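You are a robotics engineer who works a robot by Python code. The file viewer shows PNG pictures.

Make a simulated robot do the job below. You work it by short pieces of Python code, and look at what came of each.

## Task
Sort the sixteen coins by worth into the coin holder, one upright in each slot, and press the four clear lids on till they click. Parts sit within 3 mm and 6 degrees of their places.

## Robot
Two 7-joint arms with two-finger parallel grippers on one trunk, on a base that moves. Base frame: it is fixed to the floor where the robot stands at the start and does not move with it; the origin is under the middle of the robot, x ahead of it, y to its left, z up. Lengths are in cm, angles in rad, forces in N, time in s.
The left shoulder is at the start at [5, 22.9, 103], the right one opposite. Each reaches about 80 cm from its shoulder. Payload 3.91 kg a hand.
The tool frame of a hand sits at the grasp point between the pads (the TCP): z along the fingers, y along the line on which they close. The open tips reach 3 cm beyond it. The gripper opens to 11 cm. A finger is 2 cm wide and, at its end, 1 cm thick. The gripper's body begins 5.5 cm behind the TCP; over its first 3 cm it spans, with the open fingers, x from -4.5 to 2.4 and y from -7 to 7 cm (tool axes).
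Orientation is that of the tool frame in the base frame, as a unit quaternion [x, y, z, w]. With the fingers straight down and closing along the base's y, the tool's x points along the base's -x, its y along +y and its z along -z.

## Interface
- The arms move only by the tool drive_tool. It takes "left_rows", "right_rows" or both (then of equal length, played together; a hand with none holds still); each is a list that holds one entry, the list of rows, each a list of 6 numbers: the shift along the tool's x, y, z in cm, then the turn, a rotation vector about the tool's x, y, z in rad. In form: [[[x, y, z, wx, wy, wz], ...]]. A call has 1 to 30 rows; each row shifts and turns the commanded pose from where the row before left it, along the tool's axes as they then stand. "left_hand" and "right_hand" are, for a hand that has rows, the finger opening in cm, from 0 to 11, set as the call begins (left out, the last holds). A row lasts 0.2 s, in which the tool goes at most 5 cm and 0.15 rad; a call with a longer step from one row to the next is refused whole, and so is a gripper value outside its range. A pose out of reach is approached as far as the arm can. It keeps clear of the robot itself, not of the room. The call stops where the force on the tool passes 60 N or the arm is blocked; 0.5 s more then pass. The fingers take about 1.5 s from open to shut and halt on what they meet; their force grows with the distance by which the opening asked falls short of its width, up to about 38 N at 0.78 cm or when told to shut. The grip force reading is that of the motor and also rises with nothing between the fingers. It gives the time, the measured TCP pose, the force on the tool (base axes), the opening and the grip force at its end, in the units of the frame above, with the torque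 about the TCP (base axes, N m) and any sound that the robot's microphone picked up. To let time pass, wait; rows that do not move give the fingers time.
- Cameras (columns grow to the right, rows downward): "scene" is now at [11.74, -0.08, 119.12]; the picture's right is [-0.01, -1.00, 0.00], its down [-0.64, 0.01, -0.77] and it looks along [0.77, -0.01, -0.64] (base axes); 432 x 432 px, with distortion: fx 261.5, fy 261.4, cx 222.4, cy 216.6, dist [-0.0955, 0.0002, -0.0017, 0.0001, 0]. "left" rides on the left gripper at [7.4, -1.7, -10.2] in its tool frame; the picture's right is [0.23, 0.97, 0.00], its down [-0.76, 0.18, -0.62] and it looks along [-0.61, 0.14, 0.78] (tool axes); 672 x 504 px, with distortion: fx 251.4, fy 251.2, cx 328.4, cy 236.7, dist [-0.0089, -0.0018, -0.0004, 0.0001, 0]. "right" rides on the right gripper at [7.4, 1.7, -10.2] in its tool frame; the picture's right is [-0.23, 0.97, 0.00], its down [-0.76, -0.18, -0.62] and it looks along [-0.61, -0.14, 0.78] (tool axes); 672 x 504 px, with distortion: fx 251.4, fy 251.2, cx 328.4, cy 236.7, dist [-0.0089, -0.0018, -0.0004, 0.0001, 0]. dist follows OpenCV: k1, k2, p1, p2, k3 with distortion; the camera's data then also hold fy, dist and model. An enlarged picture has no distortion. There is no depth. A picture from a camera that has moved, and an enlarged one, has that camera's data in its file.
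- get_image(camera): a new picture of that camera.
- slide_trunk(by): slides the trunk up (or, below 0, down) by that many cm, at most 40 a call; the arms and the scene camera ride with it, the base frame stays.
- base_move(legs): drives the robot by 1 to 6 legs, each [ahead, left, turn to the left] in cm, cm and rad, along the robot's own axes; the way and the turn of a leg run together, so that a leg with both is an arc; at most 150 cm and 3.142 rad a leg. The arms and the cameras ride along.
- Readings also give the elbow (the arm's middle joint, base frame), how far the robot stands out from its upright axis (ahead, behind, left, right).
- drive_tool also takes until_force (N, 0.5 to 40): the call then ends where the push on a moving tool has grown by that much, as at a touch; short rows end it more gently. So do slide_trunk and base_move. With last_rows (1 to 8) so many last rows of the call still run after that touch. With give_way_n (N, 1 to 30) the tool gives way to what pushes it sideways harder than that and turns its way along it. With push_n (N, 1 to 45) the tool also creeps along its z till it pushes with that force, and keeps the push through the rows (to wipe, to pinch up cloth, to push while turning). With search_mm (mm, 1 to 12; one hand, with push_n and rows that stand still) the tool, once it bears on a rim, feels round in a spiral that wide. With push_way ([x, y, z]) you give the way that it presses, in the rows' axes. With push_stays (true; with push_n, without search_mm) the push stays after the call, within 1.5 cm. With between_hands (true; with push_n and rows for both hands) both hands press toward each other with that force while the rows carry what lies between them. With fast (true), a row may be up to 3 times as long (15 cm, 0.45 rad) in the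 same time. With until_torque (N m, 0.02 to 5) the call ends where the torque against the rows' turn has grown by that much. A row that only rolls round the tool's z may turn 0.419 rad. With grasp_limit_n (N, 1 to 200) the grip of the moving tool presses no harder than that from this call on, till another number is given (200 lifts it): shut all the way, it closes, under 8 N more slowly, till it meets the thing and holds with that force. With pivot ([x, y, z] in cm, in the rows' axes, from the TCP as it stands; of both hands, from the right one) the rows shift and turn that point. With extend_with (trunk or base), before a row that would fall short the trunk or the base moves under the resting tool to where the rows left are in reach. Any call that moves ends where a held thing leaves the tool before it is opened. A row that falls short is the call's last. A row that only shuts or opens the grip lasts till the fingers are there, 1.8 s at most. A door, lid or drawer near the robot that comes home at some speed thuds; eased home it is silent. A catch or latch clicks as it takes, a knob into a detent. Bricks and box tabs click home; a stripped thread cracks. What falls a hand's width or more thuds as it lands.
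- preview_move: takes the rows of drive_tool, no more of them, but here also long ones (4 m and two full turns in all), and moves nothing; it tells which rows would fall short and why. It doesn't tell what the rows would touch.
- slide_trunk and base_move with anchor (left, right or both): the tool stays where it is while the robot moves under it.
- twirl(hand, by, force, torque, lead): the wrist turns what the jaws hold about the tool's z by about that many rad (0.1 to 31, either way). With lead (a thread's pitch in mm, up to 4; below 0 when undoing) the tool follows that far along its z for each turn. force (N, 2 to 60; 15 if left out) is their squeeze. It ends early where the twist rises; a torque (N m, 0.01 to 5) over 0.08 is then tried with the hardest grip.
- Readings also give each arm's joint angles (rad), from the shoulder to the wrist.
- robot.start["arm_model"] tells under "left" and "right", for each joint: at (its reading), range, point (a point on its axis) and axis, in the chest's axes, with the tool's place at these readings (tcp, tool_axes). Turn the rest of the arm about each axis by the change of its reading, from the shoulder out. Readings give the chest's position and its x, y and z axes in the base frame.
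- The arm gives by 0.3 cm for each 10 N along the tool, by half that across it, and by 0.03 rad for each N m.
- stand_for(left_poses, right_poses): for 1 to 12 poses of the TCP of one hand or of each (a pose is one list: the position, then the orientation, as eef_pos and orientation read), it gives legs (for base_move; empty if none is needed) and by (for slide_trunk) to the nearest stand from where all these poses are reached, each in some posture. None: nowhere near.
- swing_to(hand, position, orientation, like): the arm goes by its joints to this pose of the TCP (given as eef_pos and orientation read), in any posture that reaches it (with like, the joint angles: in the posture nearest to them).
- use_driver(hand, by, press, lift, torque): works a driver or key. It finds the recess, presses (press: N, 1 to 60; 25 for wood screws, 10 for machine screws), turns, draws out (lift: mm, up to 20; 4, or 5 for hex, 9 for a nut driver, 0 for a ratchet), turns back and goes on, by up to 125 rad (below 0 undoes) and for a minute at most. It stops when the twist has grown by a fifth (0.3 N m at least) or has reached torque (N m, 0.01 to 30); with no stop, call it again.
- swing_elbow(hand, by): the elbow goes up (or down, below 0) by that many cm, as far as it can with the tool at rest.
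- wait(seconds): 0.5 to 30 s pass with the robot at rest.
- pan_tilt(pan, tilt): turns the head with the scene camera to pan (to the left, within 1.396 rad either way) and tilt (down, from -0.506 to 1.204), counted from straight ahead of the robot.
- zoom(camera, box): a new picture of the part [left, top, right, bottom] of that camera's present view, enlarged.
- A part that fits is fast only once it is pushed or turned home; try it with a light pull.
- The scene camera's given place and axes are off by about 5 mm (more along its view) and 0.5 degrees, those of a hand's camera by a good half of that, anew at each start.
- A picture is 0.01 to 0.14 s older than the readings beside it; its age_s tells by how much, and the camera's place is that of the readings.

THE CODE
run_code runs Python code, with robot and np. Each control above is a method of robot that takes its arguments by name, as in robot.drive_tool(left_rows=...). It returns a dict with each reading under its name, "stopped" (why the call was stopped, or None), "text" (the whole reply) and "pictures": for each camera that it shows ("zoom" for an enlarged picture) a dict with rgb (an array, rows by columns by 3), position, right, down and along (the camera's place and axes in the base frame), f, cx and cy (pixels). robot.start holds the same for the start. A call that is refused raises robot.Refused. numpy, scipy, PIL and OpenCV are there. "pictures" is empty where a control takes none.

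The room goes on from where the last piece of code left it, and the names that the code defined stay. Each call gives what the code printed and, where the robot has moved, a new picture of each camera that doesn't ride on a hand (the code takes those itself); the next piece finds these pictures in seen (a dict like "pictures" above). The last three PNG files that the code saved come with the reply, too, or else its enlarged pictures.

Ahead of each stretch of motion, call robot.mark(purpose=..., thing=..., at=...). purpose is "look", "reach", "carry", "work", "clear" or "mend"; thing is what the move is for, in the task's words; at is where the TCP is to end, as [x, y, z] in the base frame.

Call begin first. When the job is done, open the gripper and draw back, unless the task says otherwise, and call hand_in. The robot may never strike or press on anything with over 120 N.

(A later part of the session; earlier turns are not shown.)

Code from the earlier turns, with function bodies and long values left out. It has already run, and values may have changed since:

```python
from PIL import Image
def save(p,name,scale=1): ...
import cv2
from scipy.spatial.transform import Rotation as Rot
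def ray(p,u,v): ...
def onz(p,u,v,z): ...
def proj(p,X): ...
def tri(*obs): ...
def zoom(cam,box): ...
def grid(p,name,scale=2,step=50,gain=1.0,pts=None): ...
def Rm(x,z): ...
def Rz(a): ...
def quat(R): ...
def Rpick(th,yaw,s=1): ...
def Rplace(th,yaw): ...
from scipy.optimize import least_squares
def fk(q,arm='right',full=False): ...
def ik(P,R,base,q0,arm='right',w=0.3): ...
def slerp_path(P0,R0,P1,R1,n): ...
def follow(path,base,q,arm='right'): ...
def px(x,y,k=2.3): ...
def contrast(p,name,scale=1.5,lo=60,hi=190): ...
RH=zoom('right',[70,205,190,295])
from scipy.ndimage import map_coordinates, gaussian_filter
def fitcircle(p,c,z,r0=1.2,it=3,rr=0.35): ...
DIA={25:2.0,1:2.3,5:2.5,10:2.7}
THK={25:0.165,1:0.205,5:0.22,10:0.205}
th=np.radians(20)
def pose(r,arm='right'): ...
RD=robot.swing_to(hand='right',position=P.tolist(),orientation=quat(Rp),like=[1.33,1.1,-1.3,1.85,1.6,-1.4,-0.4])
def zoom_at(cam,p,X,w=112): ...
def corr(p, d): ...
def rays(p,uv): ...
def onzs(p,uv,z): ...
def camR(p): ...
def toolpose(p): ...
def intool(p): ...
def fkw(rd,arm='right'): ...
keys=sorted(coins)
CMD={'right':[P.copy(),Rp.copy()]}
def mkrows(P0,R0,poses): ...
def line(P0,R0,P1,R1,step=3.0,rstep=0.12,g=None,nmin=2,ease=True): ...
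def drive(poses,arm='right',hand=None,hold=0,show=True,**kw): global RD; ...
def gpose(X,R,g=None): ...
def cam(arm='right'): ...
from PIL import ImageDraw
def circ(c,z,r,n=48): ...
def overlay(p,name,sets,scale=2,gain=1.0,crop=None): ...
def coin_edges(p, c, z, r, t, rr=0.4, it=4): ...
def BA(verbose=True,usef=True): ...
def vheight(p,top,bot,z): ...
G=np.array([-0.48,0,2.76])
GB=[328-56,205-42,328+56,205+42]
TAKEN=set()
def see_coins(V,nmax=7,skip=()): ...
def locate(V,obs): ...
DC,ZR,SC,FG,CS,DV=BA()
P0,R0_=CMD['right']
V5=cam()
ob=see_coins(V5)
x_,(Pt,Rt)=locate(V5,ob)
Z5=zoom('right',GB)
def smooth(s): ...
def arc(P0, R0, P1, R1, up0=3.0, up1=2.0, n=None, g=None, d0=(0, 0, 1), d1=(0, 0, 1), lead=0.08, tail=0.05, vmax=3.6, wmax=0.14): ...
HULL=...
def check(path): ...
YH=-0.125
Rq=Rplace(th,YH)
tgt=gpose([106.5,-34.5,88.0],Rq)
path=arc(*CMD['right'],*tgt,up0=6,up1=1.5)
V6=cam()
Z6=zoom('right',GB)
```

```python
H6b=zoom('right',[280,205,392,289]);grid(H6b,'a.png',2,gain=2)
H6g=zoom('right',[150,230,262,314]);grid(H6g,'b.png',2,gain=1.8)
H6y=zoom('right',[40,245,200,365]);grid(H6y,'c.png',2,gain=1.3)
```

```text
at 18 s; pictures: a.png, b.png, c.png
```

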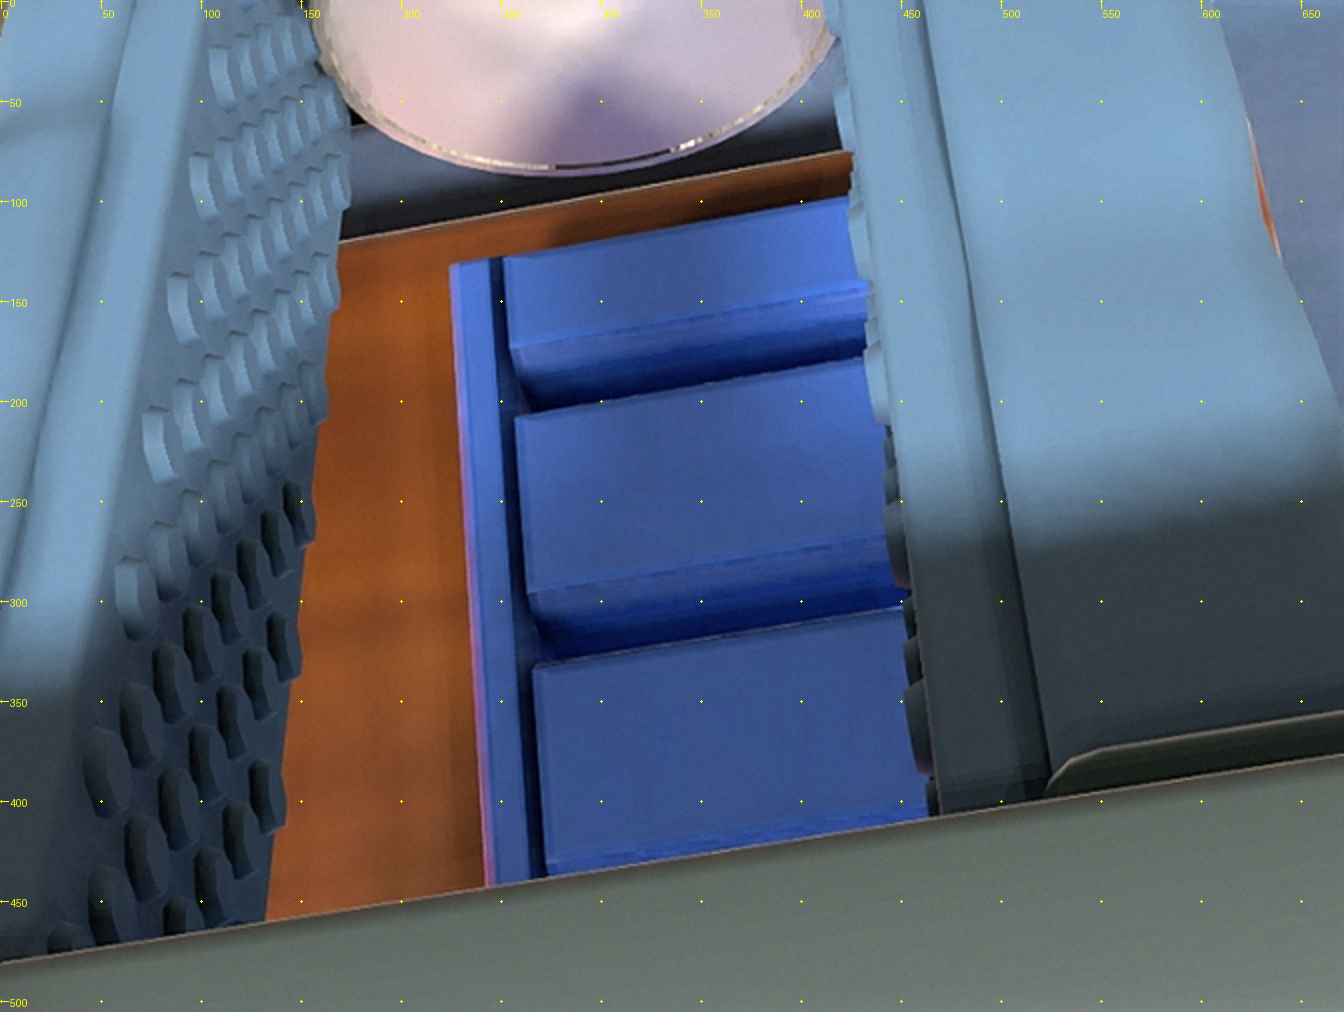

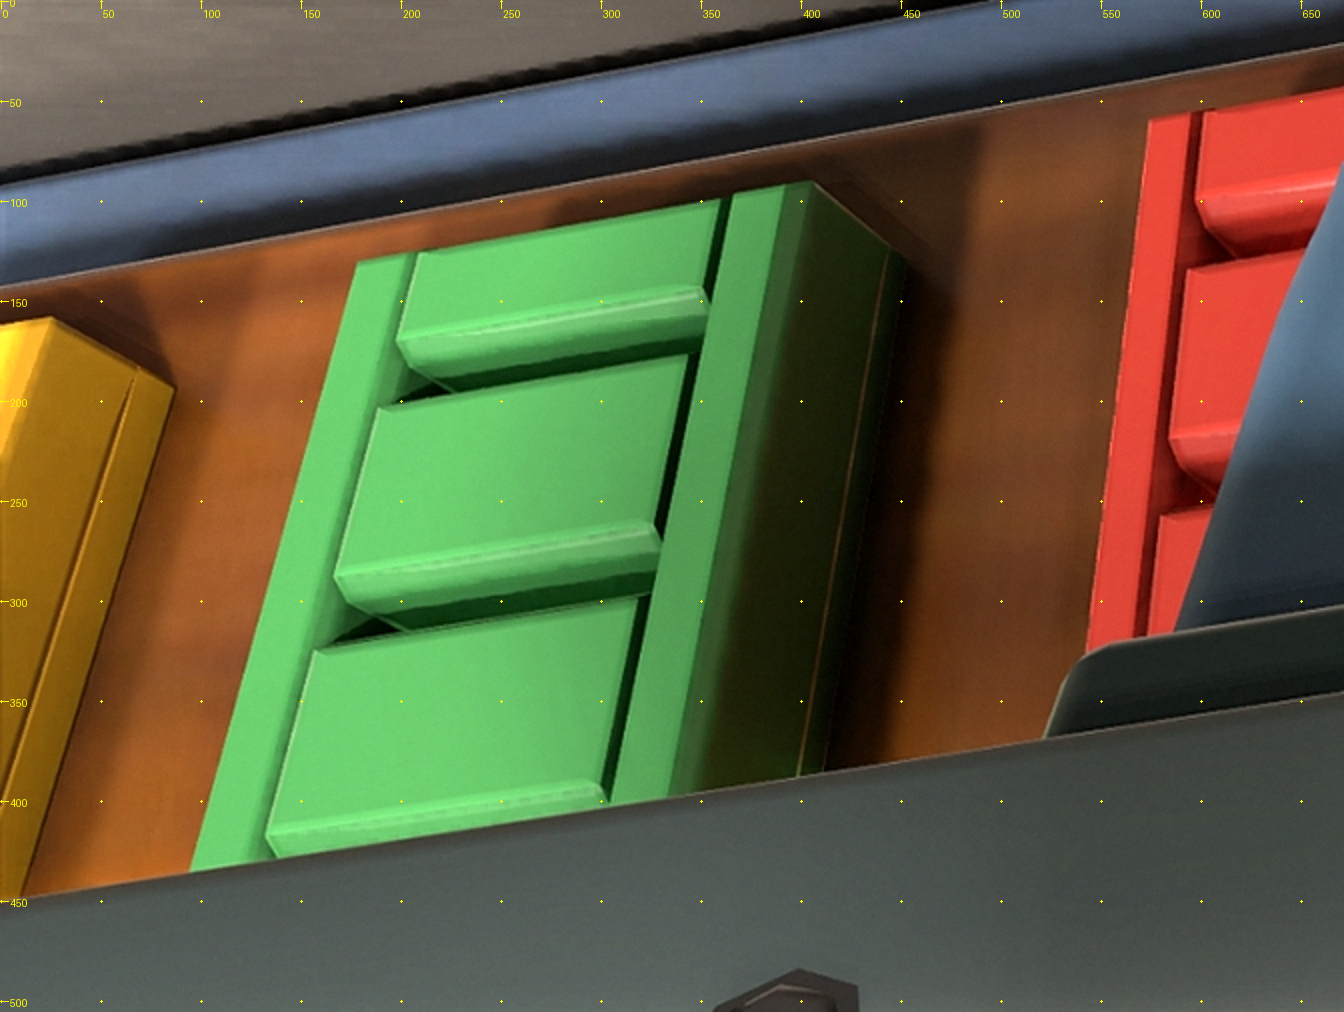

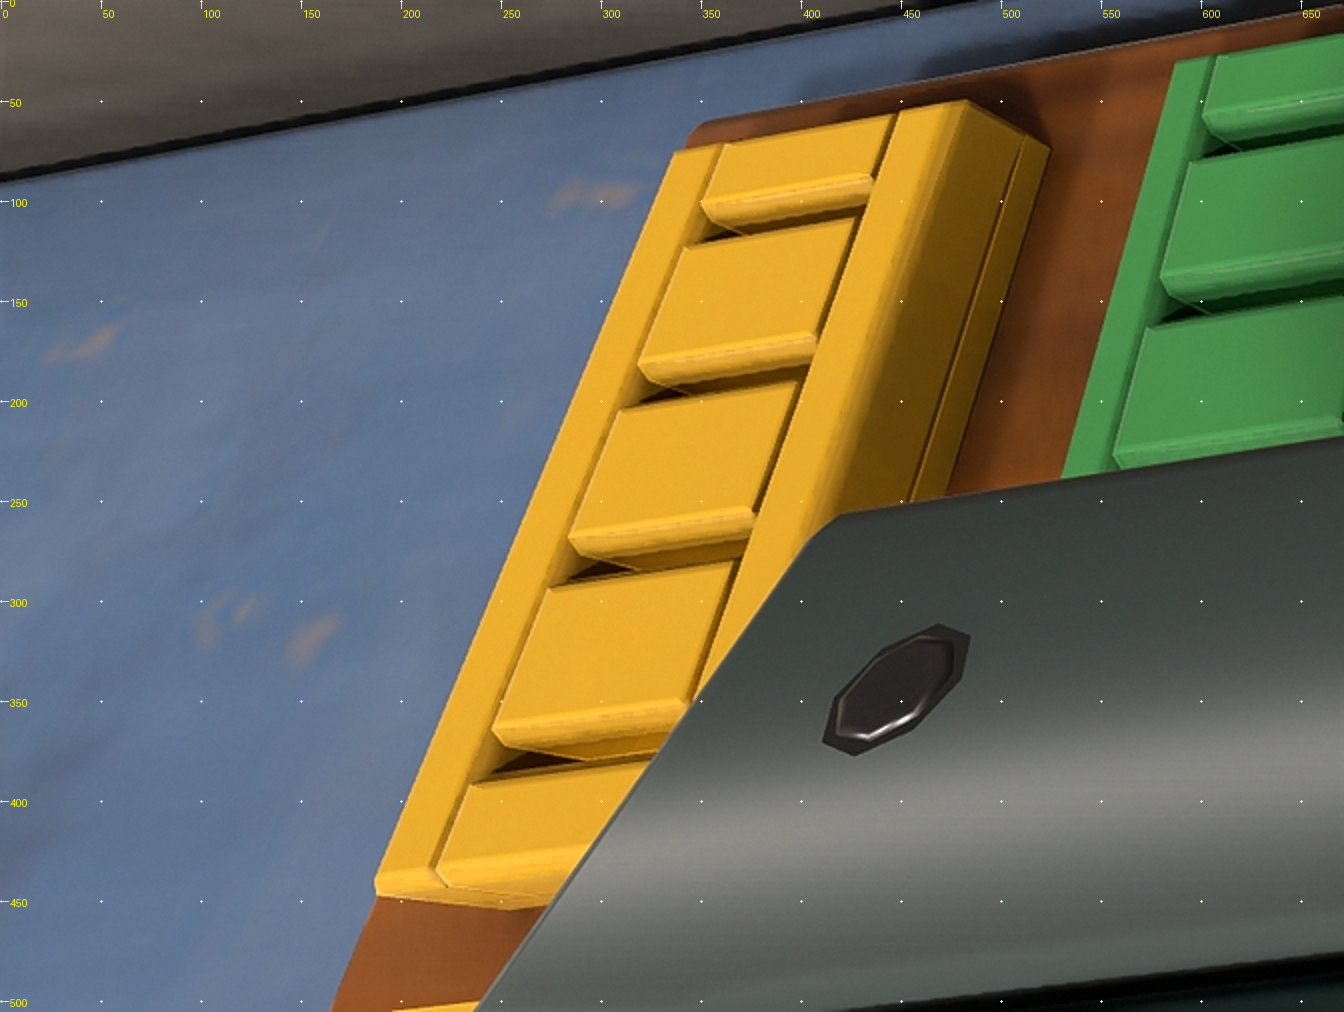

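```python
H6bc=corr(H6b,DC);RHc=corr(RH,DC+DV[0])
pairs=[((503,257),(571,850)),((511,348),(560,824)),((516,417),(553,806)),((527,594),(536,759)),((534,665),(528,739)),((548,862),(512,690))]
for a,b in pairs:
    X,e=tri((H6bc,*px(*a,2)),(RHc,*px(*b,1.8)));print(X,np.round(e,2))
def rect(p,c,yaw_,z,w,h,res=0.01,gain=1):
    # top view: rows = -u (far at top), cols = -v (left at left)
    u=np.arange(h/2,-h/2,-res);v=np.arange(w/2,-w/2,-res);U_,V_=np.meshgrid(u,v,indexing='ij')
    X=np.c_[U_.ravel(),V_.ravel(),np.zeros(U_.size)]@Rz(yaw_).T+np.r_[c[0],c[1],z]
    Xc=(X-p['position'])@camR(p);uv=Xc[:,:2]/Xc[:,2:]*p['f']+[p['cx'],p['cy']]
    return np.clip(cv2.remap(np.asarray(p['rgb']).astype(np.float32),uv[:,0].reshape(U_.shape).astype(np.float32),uv[:,1].reshape(U_.shape).astype(np.float32),cv2.INTER_CUBIC)*gain,0,255)
def showrect(ims,name,res=0.01):
    W=Image.fromarray(np.concatenate(ims,1).astype(np.uint8));d=ImageDraw.Draw(W);h,w=ims[0].shape[:2]
    for k_ in range(-10,11):
        y=h/2-k_*0.5/res
        for i in range(len(ims)): d.line([(i*w,y),(i*w+12,y)],fill='yellow');d.text((i*w+14,y-5),str(k_*0.5),fill='yellow');d.line([(i*w+w/2-5,y),(i*w+w/2+5,y)],fill='yellow')
    W.save(name)
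showrect([rect(H6bc,(104.6,-34.3),YH,83.4,5,9,gain=2),rect(RHc,(104.6,-34.3),YH,83.4,5,9,gain=1.6)],'a.png')
```

```text
[108.28 -33.33  83.53] [0.04 0.04]
[107.55 -33.26  83.54] [0.03 0.03]
[107.02 -33.19  83.55] [0.04 0.04]
[105.74 -33.01  83.55] [0.03 0.03]
[105.25 -32.96  83.54] [0.02 0.02]
[103.98 -32.79  83.52] [0.03 0.03]
at 18 s; pictures: a.png
```

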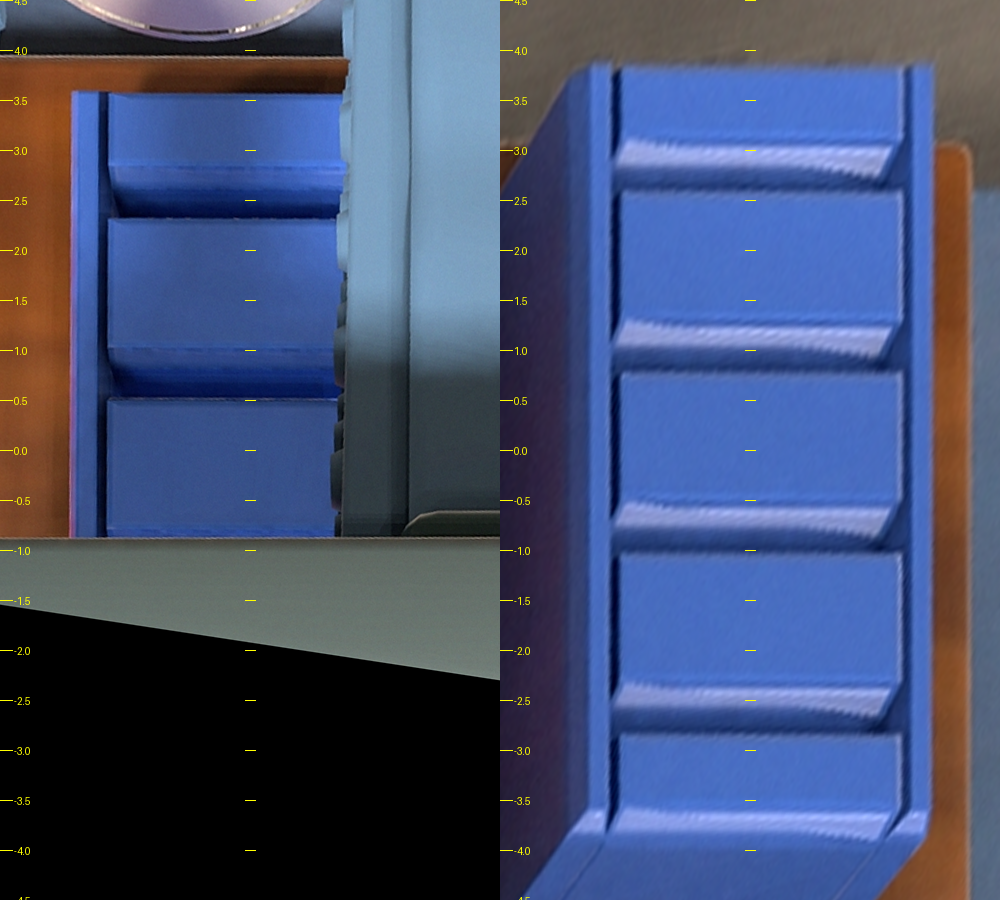

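```python
ZH=83.54
H6r=zoom('right',[215,215,327,299])
S6=zoom('scene',[240,135,350,215])
c0=np.array([104.52,-34.32])
def hw(u,v,z=None,c=None): 
    c=c0 if c is None else c
    return np.r_[c+Rz(YH)[:2,:2]@[u,v],ZH if z is None else z]
showrect([rect(corr(p,DC),hw(0,v),YH,ZH,4.4,9,gain=g_) for p,v,g_ in ((H6y,18.6,1.3),(H6g,12.4,1.8),(H6r,6.2,1.8),(H6b,0,2))],'a.png')
showrect([rect(RHc,hw(0,v),YH,ZH,4.4,9,gain=1.6) for v in (6.2,0)],'b.png')
```

```text
at 18 s; pictures: a.png, b.png
```

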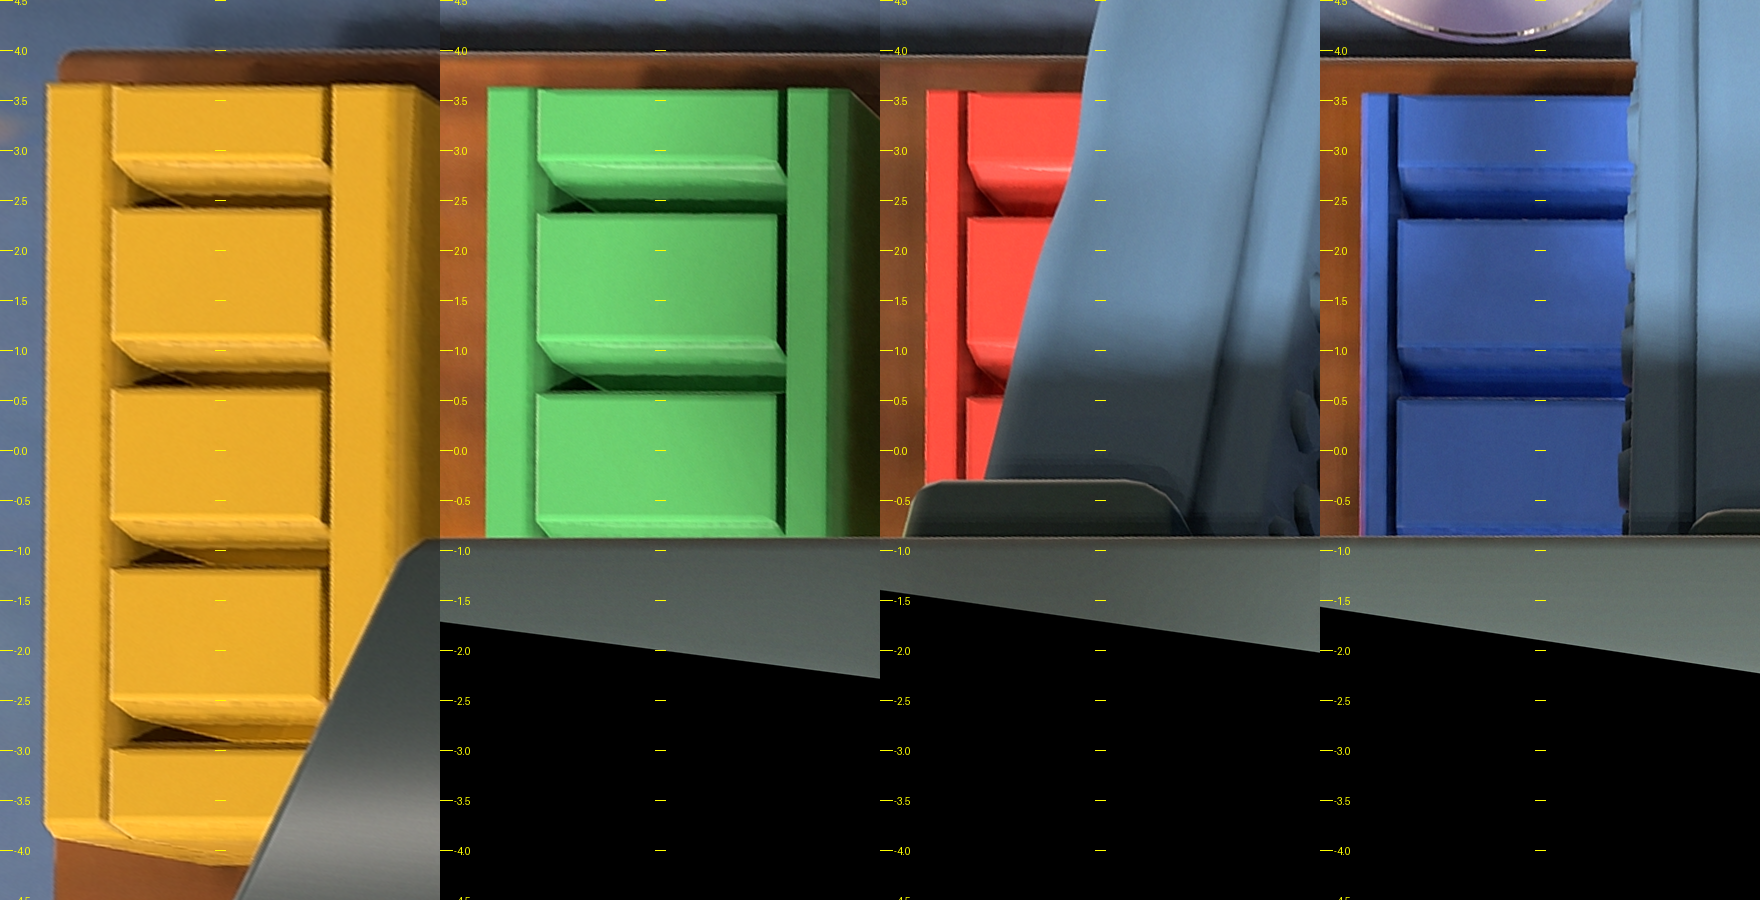

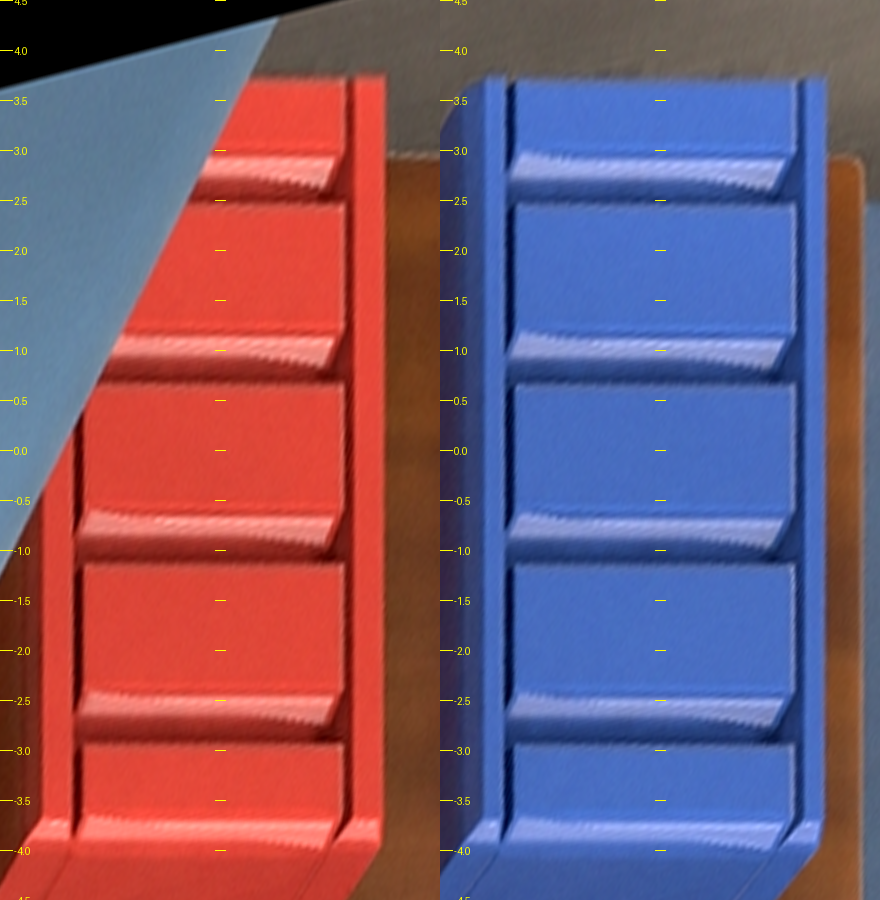

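```python
BV={10:0.0,5:6.2,1:12.4,25:18.6};CH={10:2,5:0,1:1,25:0};SU=[2.7,0.9,-0.9,-2.7]
MOUTH={10:0.268,5:0.275,1:0.268,25:0.25}
YH=-0.129;c0=np.array([104.41,-34.29])
def hw(u,v,z=None): return np.r_[c0+Rz(YH)[:2,:2]@[u,v],ZH if z is None else z]
def toh(X): X=np.atleast_2d(X);return np.c_[(X[:,:2]-c0)@Rz(YH)[:2,:2],X[:,2]-ZH]
def iscol(c,b):
    r,g,bl=c
    return {10:bl>1.55*g and bl>1.9*r,5:r>2.2*g and r>2.2*bl,1:g>1.4*r and g>1.35*bl,25:r>2.6*bl and g>0.55*r and g>1.9*bl}[b]
FILLED={b:[] for b in BV}
def block_edges(p,b,dv,rr=0.22):
    pc=corr(p,DC+dv);im=gaussian_filter(np.asarray(p['rgb']).astype(float),(1,1,0));H,W=im.shape[:2]
    hwid=DIA[b]/2+0.05;S=[]
    for k_,su in enumerate(SU):
        if k_ in FILLED[b]: continue
        for v in np.linspace(-hwid+0.15,hwid-0.15,12): S.append((su-MOUTH[b],v,0,1))
    for v in np.linspace(-hwid+0.15,hwid-0.15,8): S.append((3.665,v,0,1))
    for u0,u1 in ((3.05,3.55),(1.3,2.3),(-0.5,0.5),(-2.3,-1.3),(-3.6,-3.1)):
        for u in np.linspace(u0,u1,5):
            for s in (1,-1): S.append((u,s*hwid,1,s))
    out=[];ts=np.linspace(-rr,rr,89)
    for u,v,ax,s in S:
        d=np.zeros(2);d[ax]=s
        X=np.c_[c0+(np.array([u,v+BV[b]])+ts[:,None]*d)@Rz(YH)[:2,:2].T,np.full(len(ts),ZH)]
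        if (X[0]-pc['position'])@pc['along']<1: continue
        uv=proj(pc,X)
        if uv.min()<1 or uv[:,0].max()>W-2 or uv[:,1].max()>H-2: continue
        col=np.array([map_coordinates(im[...,c],[uv[:,1],uv[:,0]],order=1) for c in range(3)]).T
        g=col[:,CH[b]]-(0 if not(ax==0 and u>3.6) else col[:,1 if b in(10,5) else 0 if b==1 else 2]*0.5)
        dg=-np.gradient(np.log(np.maximum(g,0)+25));m=int(np.argmax(dg))
        if m<6 or m>len(ts)-8 or dg[m]<0.012: continue
        if not iscol(col[max(m-12,0)],b): continue
        if not(ax==0 and u>3.6) and not(iscol(col[min(m+8,88)],b) or col[min(m+8,88)].max()<35): continue
        out.append((uv[m],ax,(u,v+BV[b])[ax]))
    return out
def see_holder(V,near):
    Vc=corr(V,DC);zs_=[]
    for b in BV:
        if abs(BV[b]-BV[near])>13: continue
        uv=proj(Vc,np.array([hw(u,BV[b]+v) for u in(-3.8,3.9) for v in(-1.9,1.9)]))
        lo=np.maximum(uv.min(0),0);hi=np.minimum(uv.max(0),[672,380])
        if b==near: hi[1]=min(hi[1],290)
        if (hi-lo).min()<15: continue
        w=max(112,hi[0]-lo[0],(hi[1]-lo[1])*4/3);c=(lo+hi)/2
        l=np.clip(c[0]-w/2,0,672-w);t=np.clip(c[1]-w*3/8,0,504-w*.75)
        zs_.append((b,zoom('right',[l,t,l+w,t+w*.75])))
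    return zs_
def hres(E,x):
    res=[]
    for p,uv,ax,val in E:
        h=toh(onzs(corr(p,DC+x),uv,ZH));rr=h[np.arange(len(ax)),ax]-val
        res.append(rr)
    return np.concatenate(res)
def locate_h(V,zs_,x0=None,show=None):
    x=np.zeros(6) if x0 is None else x0
    for rr in (0.26,0.14,0.12):
        E=[]
        for b,p in zs_:
            o=block_edges(p,b,x,rr)
            if o: E.append((p,np.array([a[0] for a in o]),np.array([a[1] for a in o]),np.array([a[2] for a in o])))
        def f(x):
            r_=hres(E,x);r_=0.015*np.sign(r_)*np.sqrt(np.log1p((r_/0.015)**2))
            return np.r_[x[:3]/0.08,x[3:]/0.0012,r_/0.03]
        s=least_squares(f,x,x_scale=[.1,.1,.1,.001,.001,.001]);x=s.x
    r_=hres(E,x);ax=np.concatenate([e[2] for e in E])
    print('  holder fit n',(ax==0).sum(),(ax==1).sum(),'mad %.3f %.3f'%(np.median(abs(r_[ax==0])),np.median(abs(r_[ax==1]))),'x',x*[10,10,10,1e3,1e3,1e3])
    if show:
        W=Image.new('RGB',(1344,1010))
        for i,e in enumerate(E[:4]): W.paste(overlay(e[0],None,[(e[1],'white')],scale=1,gain=1.5),((i%2)*672,(i//2)*505))
        W.save(show)
    return x,toolpose(corr(V,x)),E
zs6=[(25,H6y),(1,H6g),(5,H6r),(10,H6b)]
x6,(Pt,Rt),E6=locate_h(V6,zs6,show='a.png')
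for e in E6: r_=hres([e],x6);print([(ax,round(v,2),round(np.median(r_[(e[2]==ax)&(e[3]==v)]),3)) for ax,v in sorted(set(zip(e[2].tolist(),e[3].tolist())))])
print('true-cmd',Pt-CMD['right'][0],Rot.from_matrix(Rt@CMD['right'][1].T).as_rotvec()*1000)
```

```text
holder fit n 117 81 mad 0.009 0.008 x [ 0.33 -0.03 -0.23 -0.12 -0.19 -0.73]
[(0, -2.95, np.float64(-0.015)), (0, -1.15, np.float64(-0.02)), (0, 0.65, np.float64(0.006)), (0, 2.45, np.float64(-0.001)), (0, 3.67, np.float64(0.016)), (1, 17.55, np.float64(-0.007)), (1, 19.65, np.float64(0.013))]
[(0, 0.63, np.float64(0.01)), (0, 2.43, np.float64(-0.003)), (0, 3.67, np.float64(0.005)), (1, 11.2, np.float64(-0.011)), (1, 13.6, np.float64(0.009))]
[(0, 0.62, np.float64(-0.006)), (0, 2.43, np.float64(-0.014)), (0, 3.67, np.float64(-0.011)), (1, 7.5, np.float64(0.008))]
[(0, 0.63, np.float64(0.005)), (0, 2.43, np.float64(-0.005)), (0, 3.67, np.float64(0.004)), (1, 1.4, np.float64(-0.001))]
true-cmd [-0.16  0.01 -0.08] [-6.19 -1.01 -0.43]
at 18 s; pictures: a.png
```

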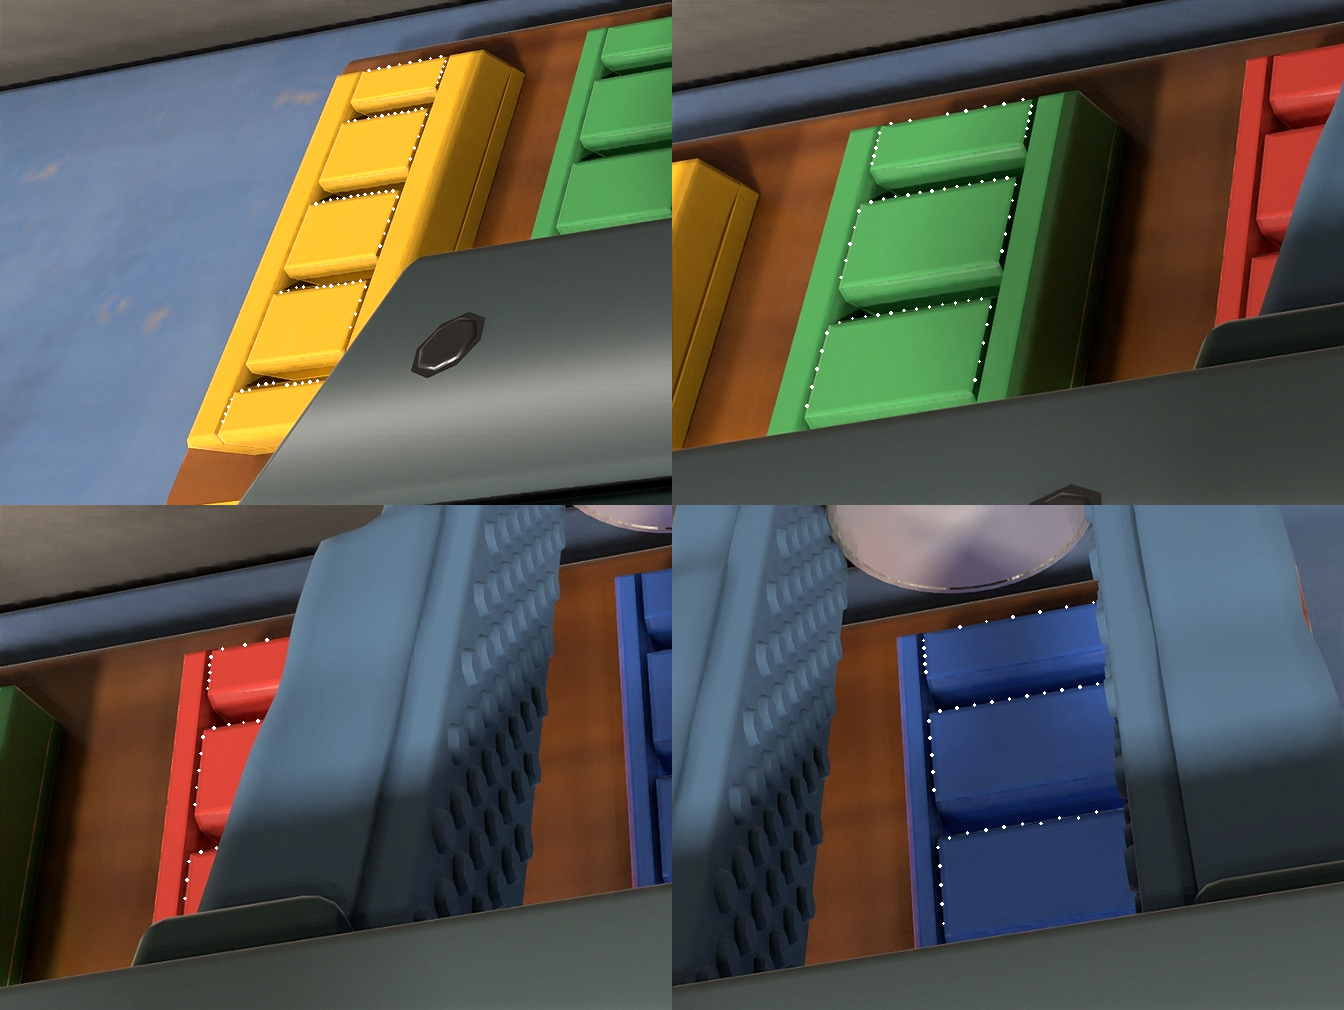

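```python
def coin_model(ct,tilt,val,n=48):
    nt=np.array([np.sin(tilt),0,np.cos(tilt)]);dt=np.array([-np.cos(tilt),0,np.sin(tilt)])
    a=np.linspace(0,2*np.pi,n,endpoint=False);ring=np.outer(np.cos(a),dt)+np.outer(np.sin(a),[0,1,0])
    r=DIA[val]/2*SC;t=THK[val]
    return ct+r*ring-0.4*t*nt,ct+r*ring+0.42*t*nt
CT=np.array([-0.32,0,2.73]);TI=th-0.004
top,bot=coin_model(CT,TI,10)
overlay(corr(intool(Z6),DC),'a.png',[(top,'lime'),(bot,'cyan')],scale=2.5,gain=1.3,crop=(150,100,520,400))
Rq=Rplace(th,YH)
bias=Pt+Rt@CT-(CMD['right'][0]+CMD['right'][1]@CT);print(bias)
tgt=gpose(hw(2.7,0,ZH+1.35+0.35)-bias,Rq,CT)
robot.mark(purpose='carry',thing='10 peso coin',at=tgt[0].tolist())
drive(line(*CMD['right'],*tgt,step=0.9,g=CT))
V7=cam();zs7=see_holder(V7,10);x7,(Pt,Rt),E7=locate_h(V7,zs7,show='b.png')
print('true-cmd',Pt-CMD['right'][0],Rot.from_matrix(Rt@CMD['right'][1].T).as_rotvec()*1000,'coin in holder',toh(Pt+Rt@CT))
Z7=zoom('right',GB);overlay(corr(intool(Z7),DC),'c.png',[(top,'lime')],scale=2,gain=1.8)
```

```text
[-0.16  0.   -0.08]
t 19.6 stop None | pos [104.93 -34.28  86.55] err [ 0.12  0.05 -0.  ] fkerr [ 0.18 -0.05  0.11] rot [-2.  1.  6.] F [-0.1, 0.0, 0.3] gap 2.59 8.8
   ["right joints allow a turn about the tool's z of: [4.538, -1.396]"]
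  holder fit n 79 65 mad 0.008 0.005 x [ 0.64  0.36 -0.6  -0.43  0.1  -0.61]
true-cmd [-0.07 -0.09  0.01] [-2.84  0.73  3.5 ] coin in holder [[ 2.8  -0.07  1.78]]
at 20 s; pictures: scene, a.png, b.png, c.png
```

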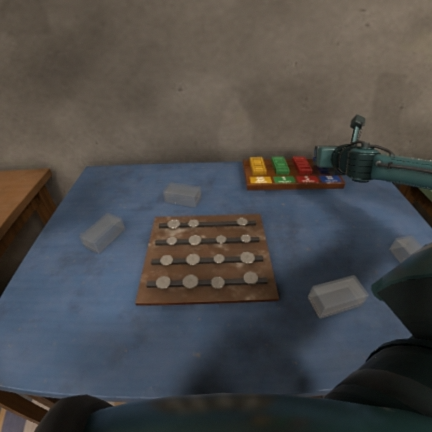

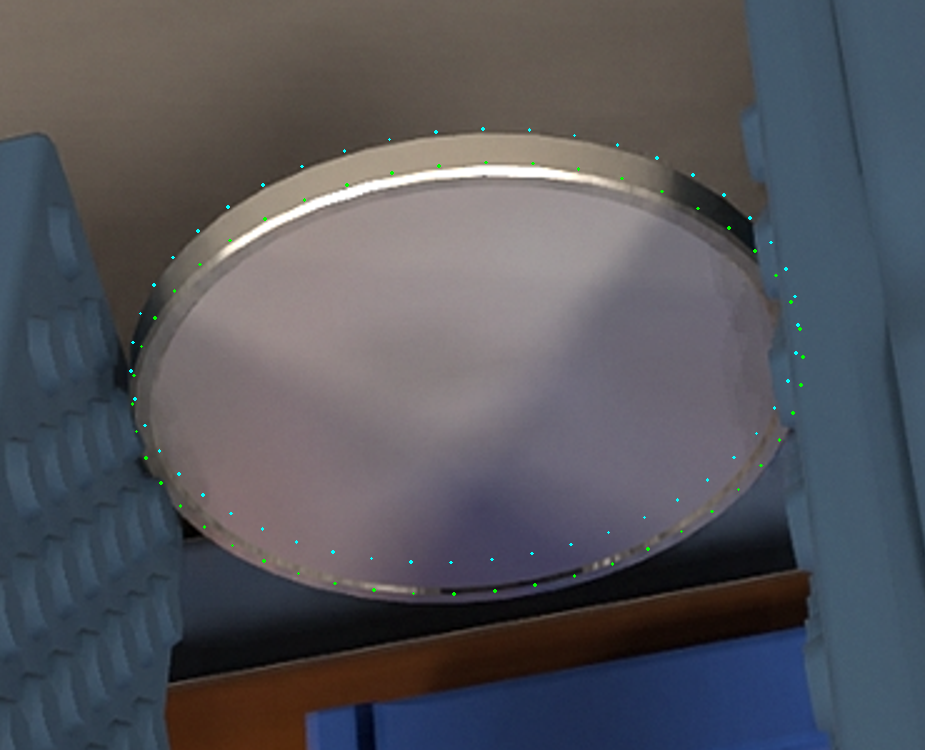

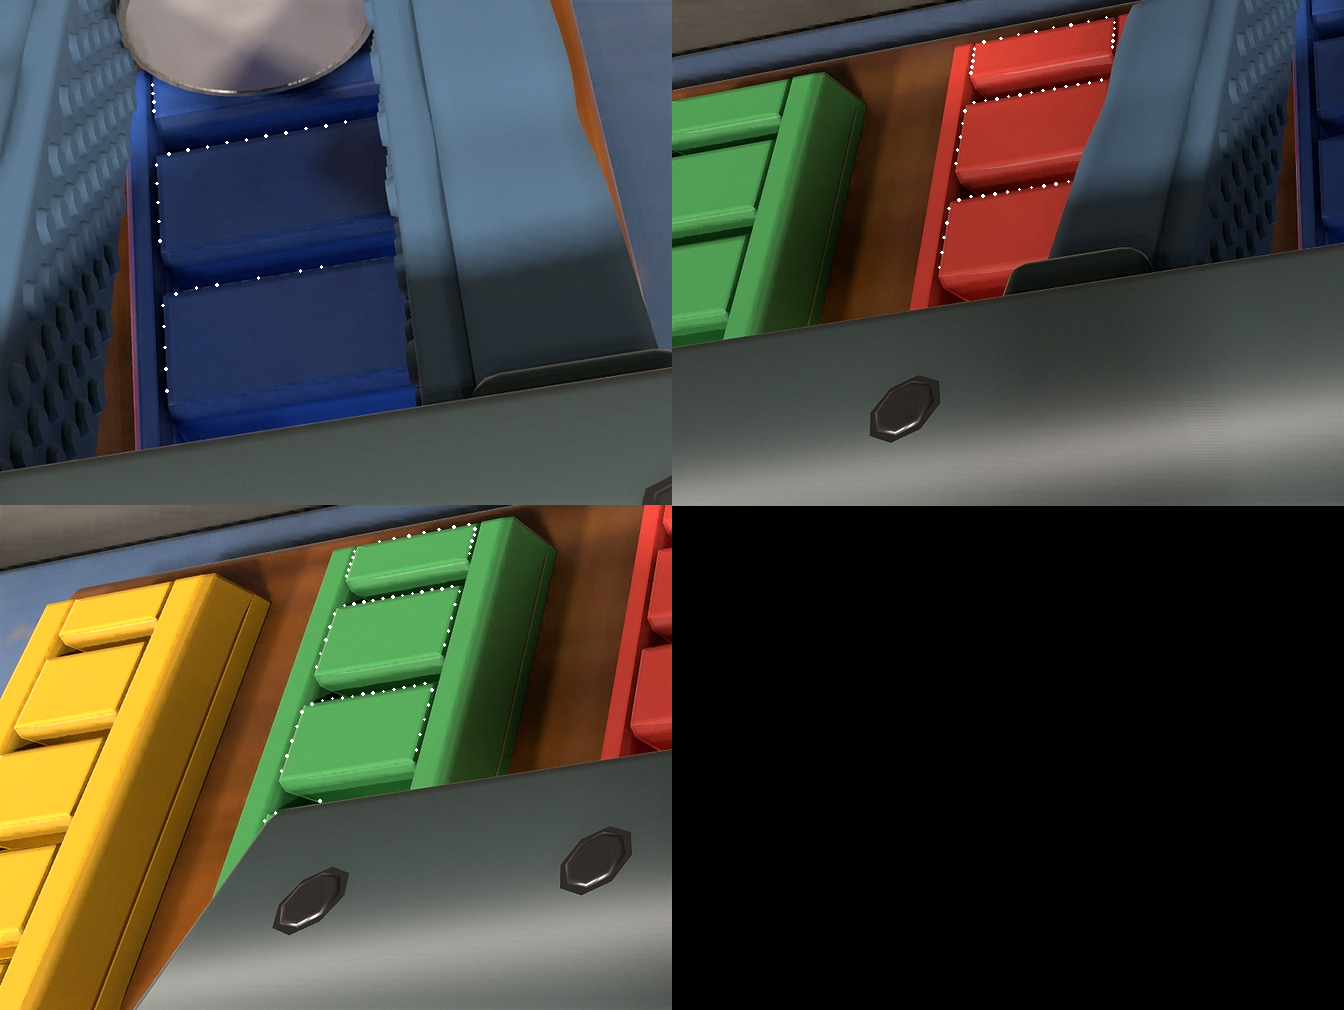

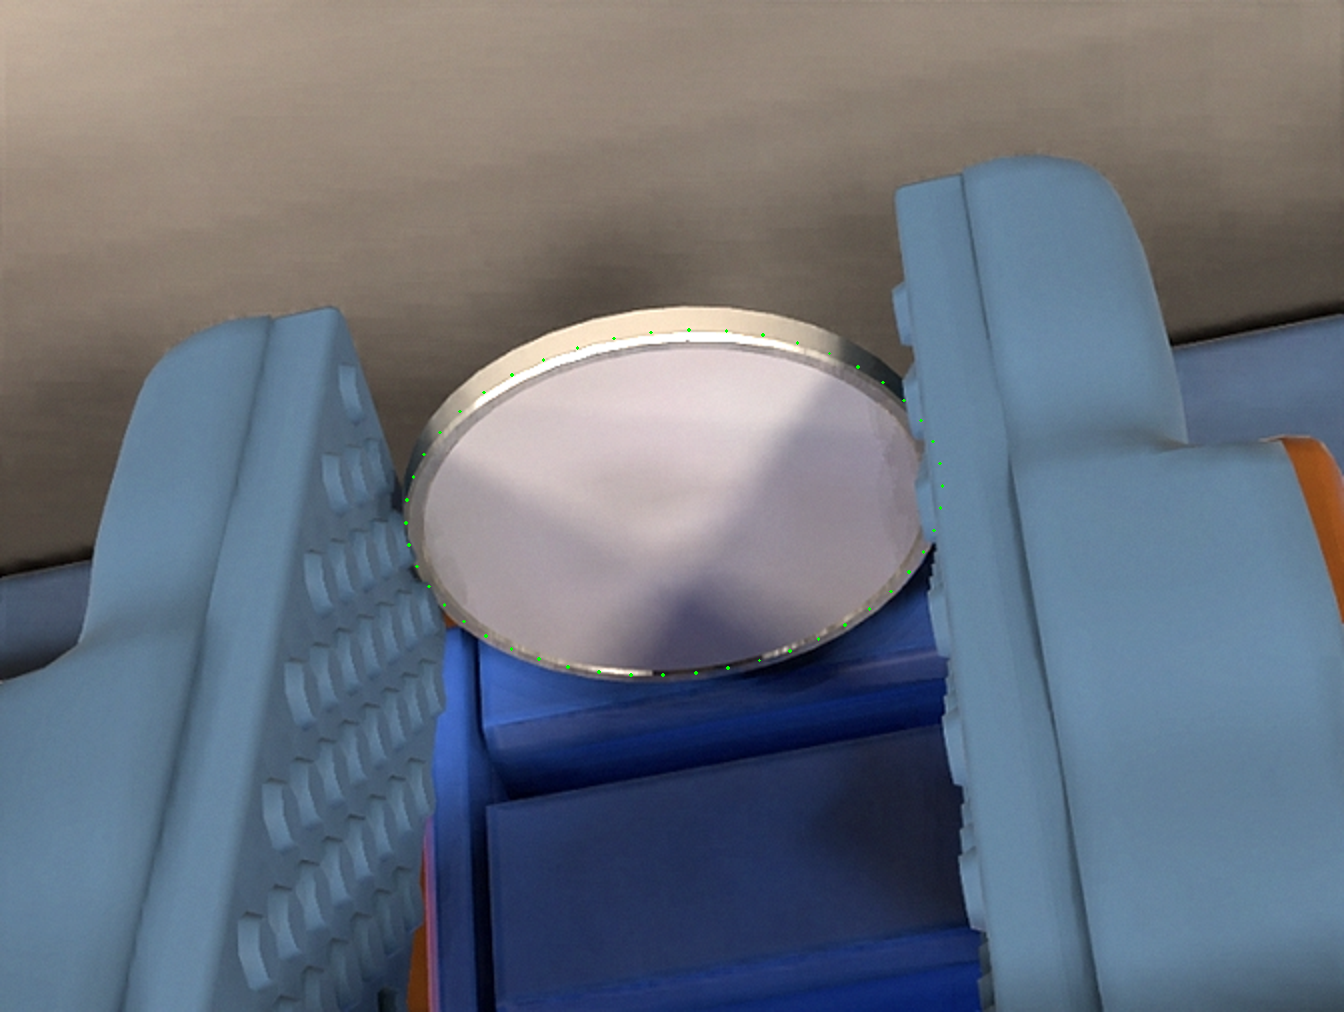

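```python
def insert_path(Pt,Rt,ct,su,sv,clear=0.09):
    h=toh(Pt+Rt@ct)[0];cor=min((Pt+Rt@[-1,s,3])[2] for s in(-2,2))-ZH
    dxy=np.r_[Rz(YH)[:2,:2]@[su-h[0],sv-h[1]],0];dz=-(cor-clear)
    P0,R0=CMD['right']
    print('  shift',dxy,'down %.2f'%dz)
    return [(P0+dxy*a+[0,0,dz*b],R0) for a,b in ((0.9,0.15),(1,0.35),(1,0.6),(1,0.85),(1,1))]
path=insert_path(Pt,Rt,CT+[0,0,-0.02],2.7,0)
robot.mark(purpose='carry',thing='10 peso coin',at=path[-1][0].tolist())
drive(path,until_force=4)
V8=cam();zs8=see_holder(V8,10);x8,(Pt,Rt),E8=locate_h(V8,zs8)
print('true-cmd',Pt-CMD['right'][0],Rot.from_matrix(Rt@CMD['right'][1].T).as_rotvec()*1000,'coin in holder',toh(Pt+Rt@CT),'corner',toh(Pt+Rt@[-1,0,3]))
Z8=zoom('right',GB);overlay(corr(intool(Z8),DC),'c.png',[(top,'lime')],scale=2,gain=1.8)
```

```text
shift [-0.07  0.08  0.  ] down -0.96
t 21.1 stop None | pos [104.91 -34.22  85.6 ] err [0.17 0.02 0.  ] fkerr [0.19 0.14 0.03] rot [-2.  1.  3.] F [-0.8, 0.7, 0.5] gap 2.59 8.0
   ["right joints allow a turn about the tool's z of: [4.538, -1.396]"]
  holder fit n 95 81 mad 0.008 0.008 x [ 1.05  0.27  0.68 -0.04  0.45 -0.42]
true-cmd [-0.03  0.02 -0.11] [-1.97  0.87  3.83] coin in holder [[2.74 0.11 0.71]] corner [[ 2.76  0.11 -0.02]]
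at 21 s; pictures: scene, c.png
```

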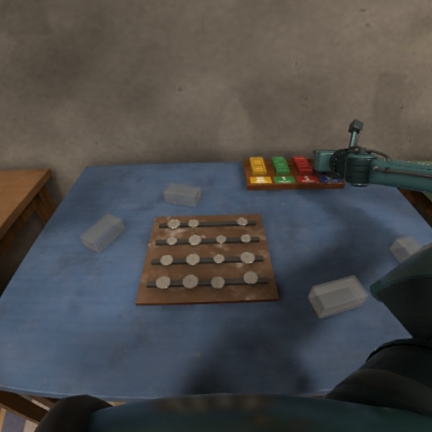

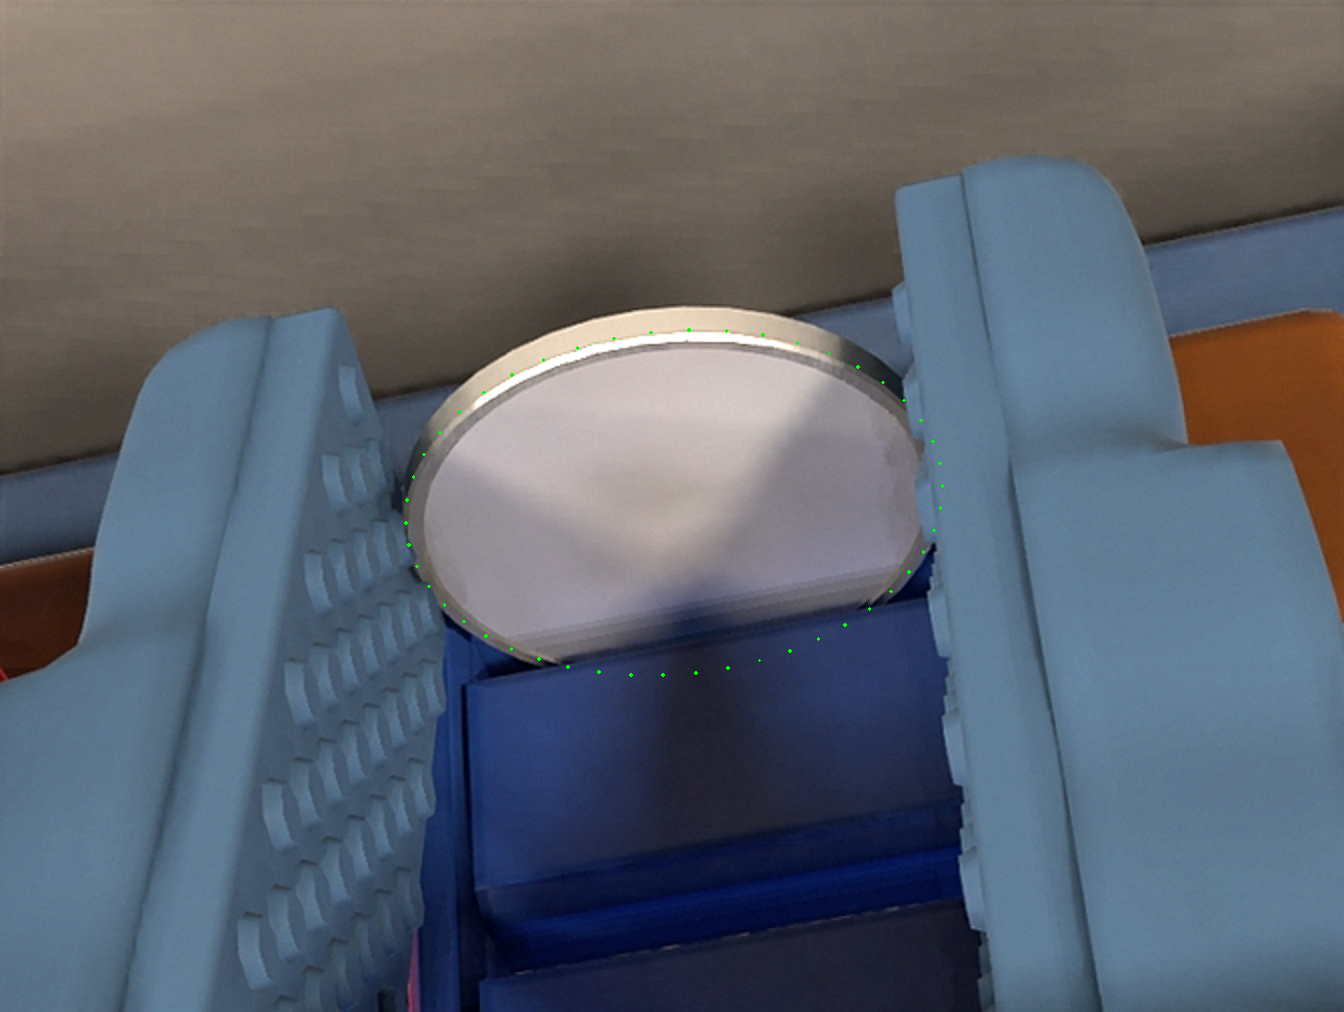

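```python
robot.mark(purpose='clear',thing='10 peso coin',at=CMD['right'][0].tolist())
drive([],hand=3.5,hold=1)
V9=cam();Z9=zoom('right',[272,175,384,259])
def seated(b,k_,dz=0):
    a=np.linspace(0,np.pi,25);r_=DIA[b]/2
    return np.array([hw(SU[k_]-THK[b]*0.4,BV[b]+r_*np.cos(t),ZH+dz+r_*np.sin(t)) for t in a])
overlay(corr(Z9,DC+x8),'c.png',[(seated(10,0),'lime')],scale=2,gain=1.8)
```

```text
t 21.7 stop None | pos [104.91 -34.21  85.6 ] err [0.17 0.03 0.  ] fkerr [0.2  0.13 0.01] rot [-2.  1.  3.] F [-0.2, 0.2, -0.7] gap 3.47 0.1
   ["right joints allow a turn about the tool's z of: [4.538, -1.396]"]
at 22 s; pictures: scene, c.png
```

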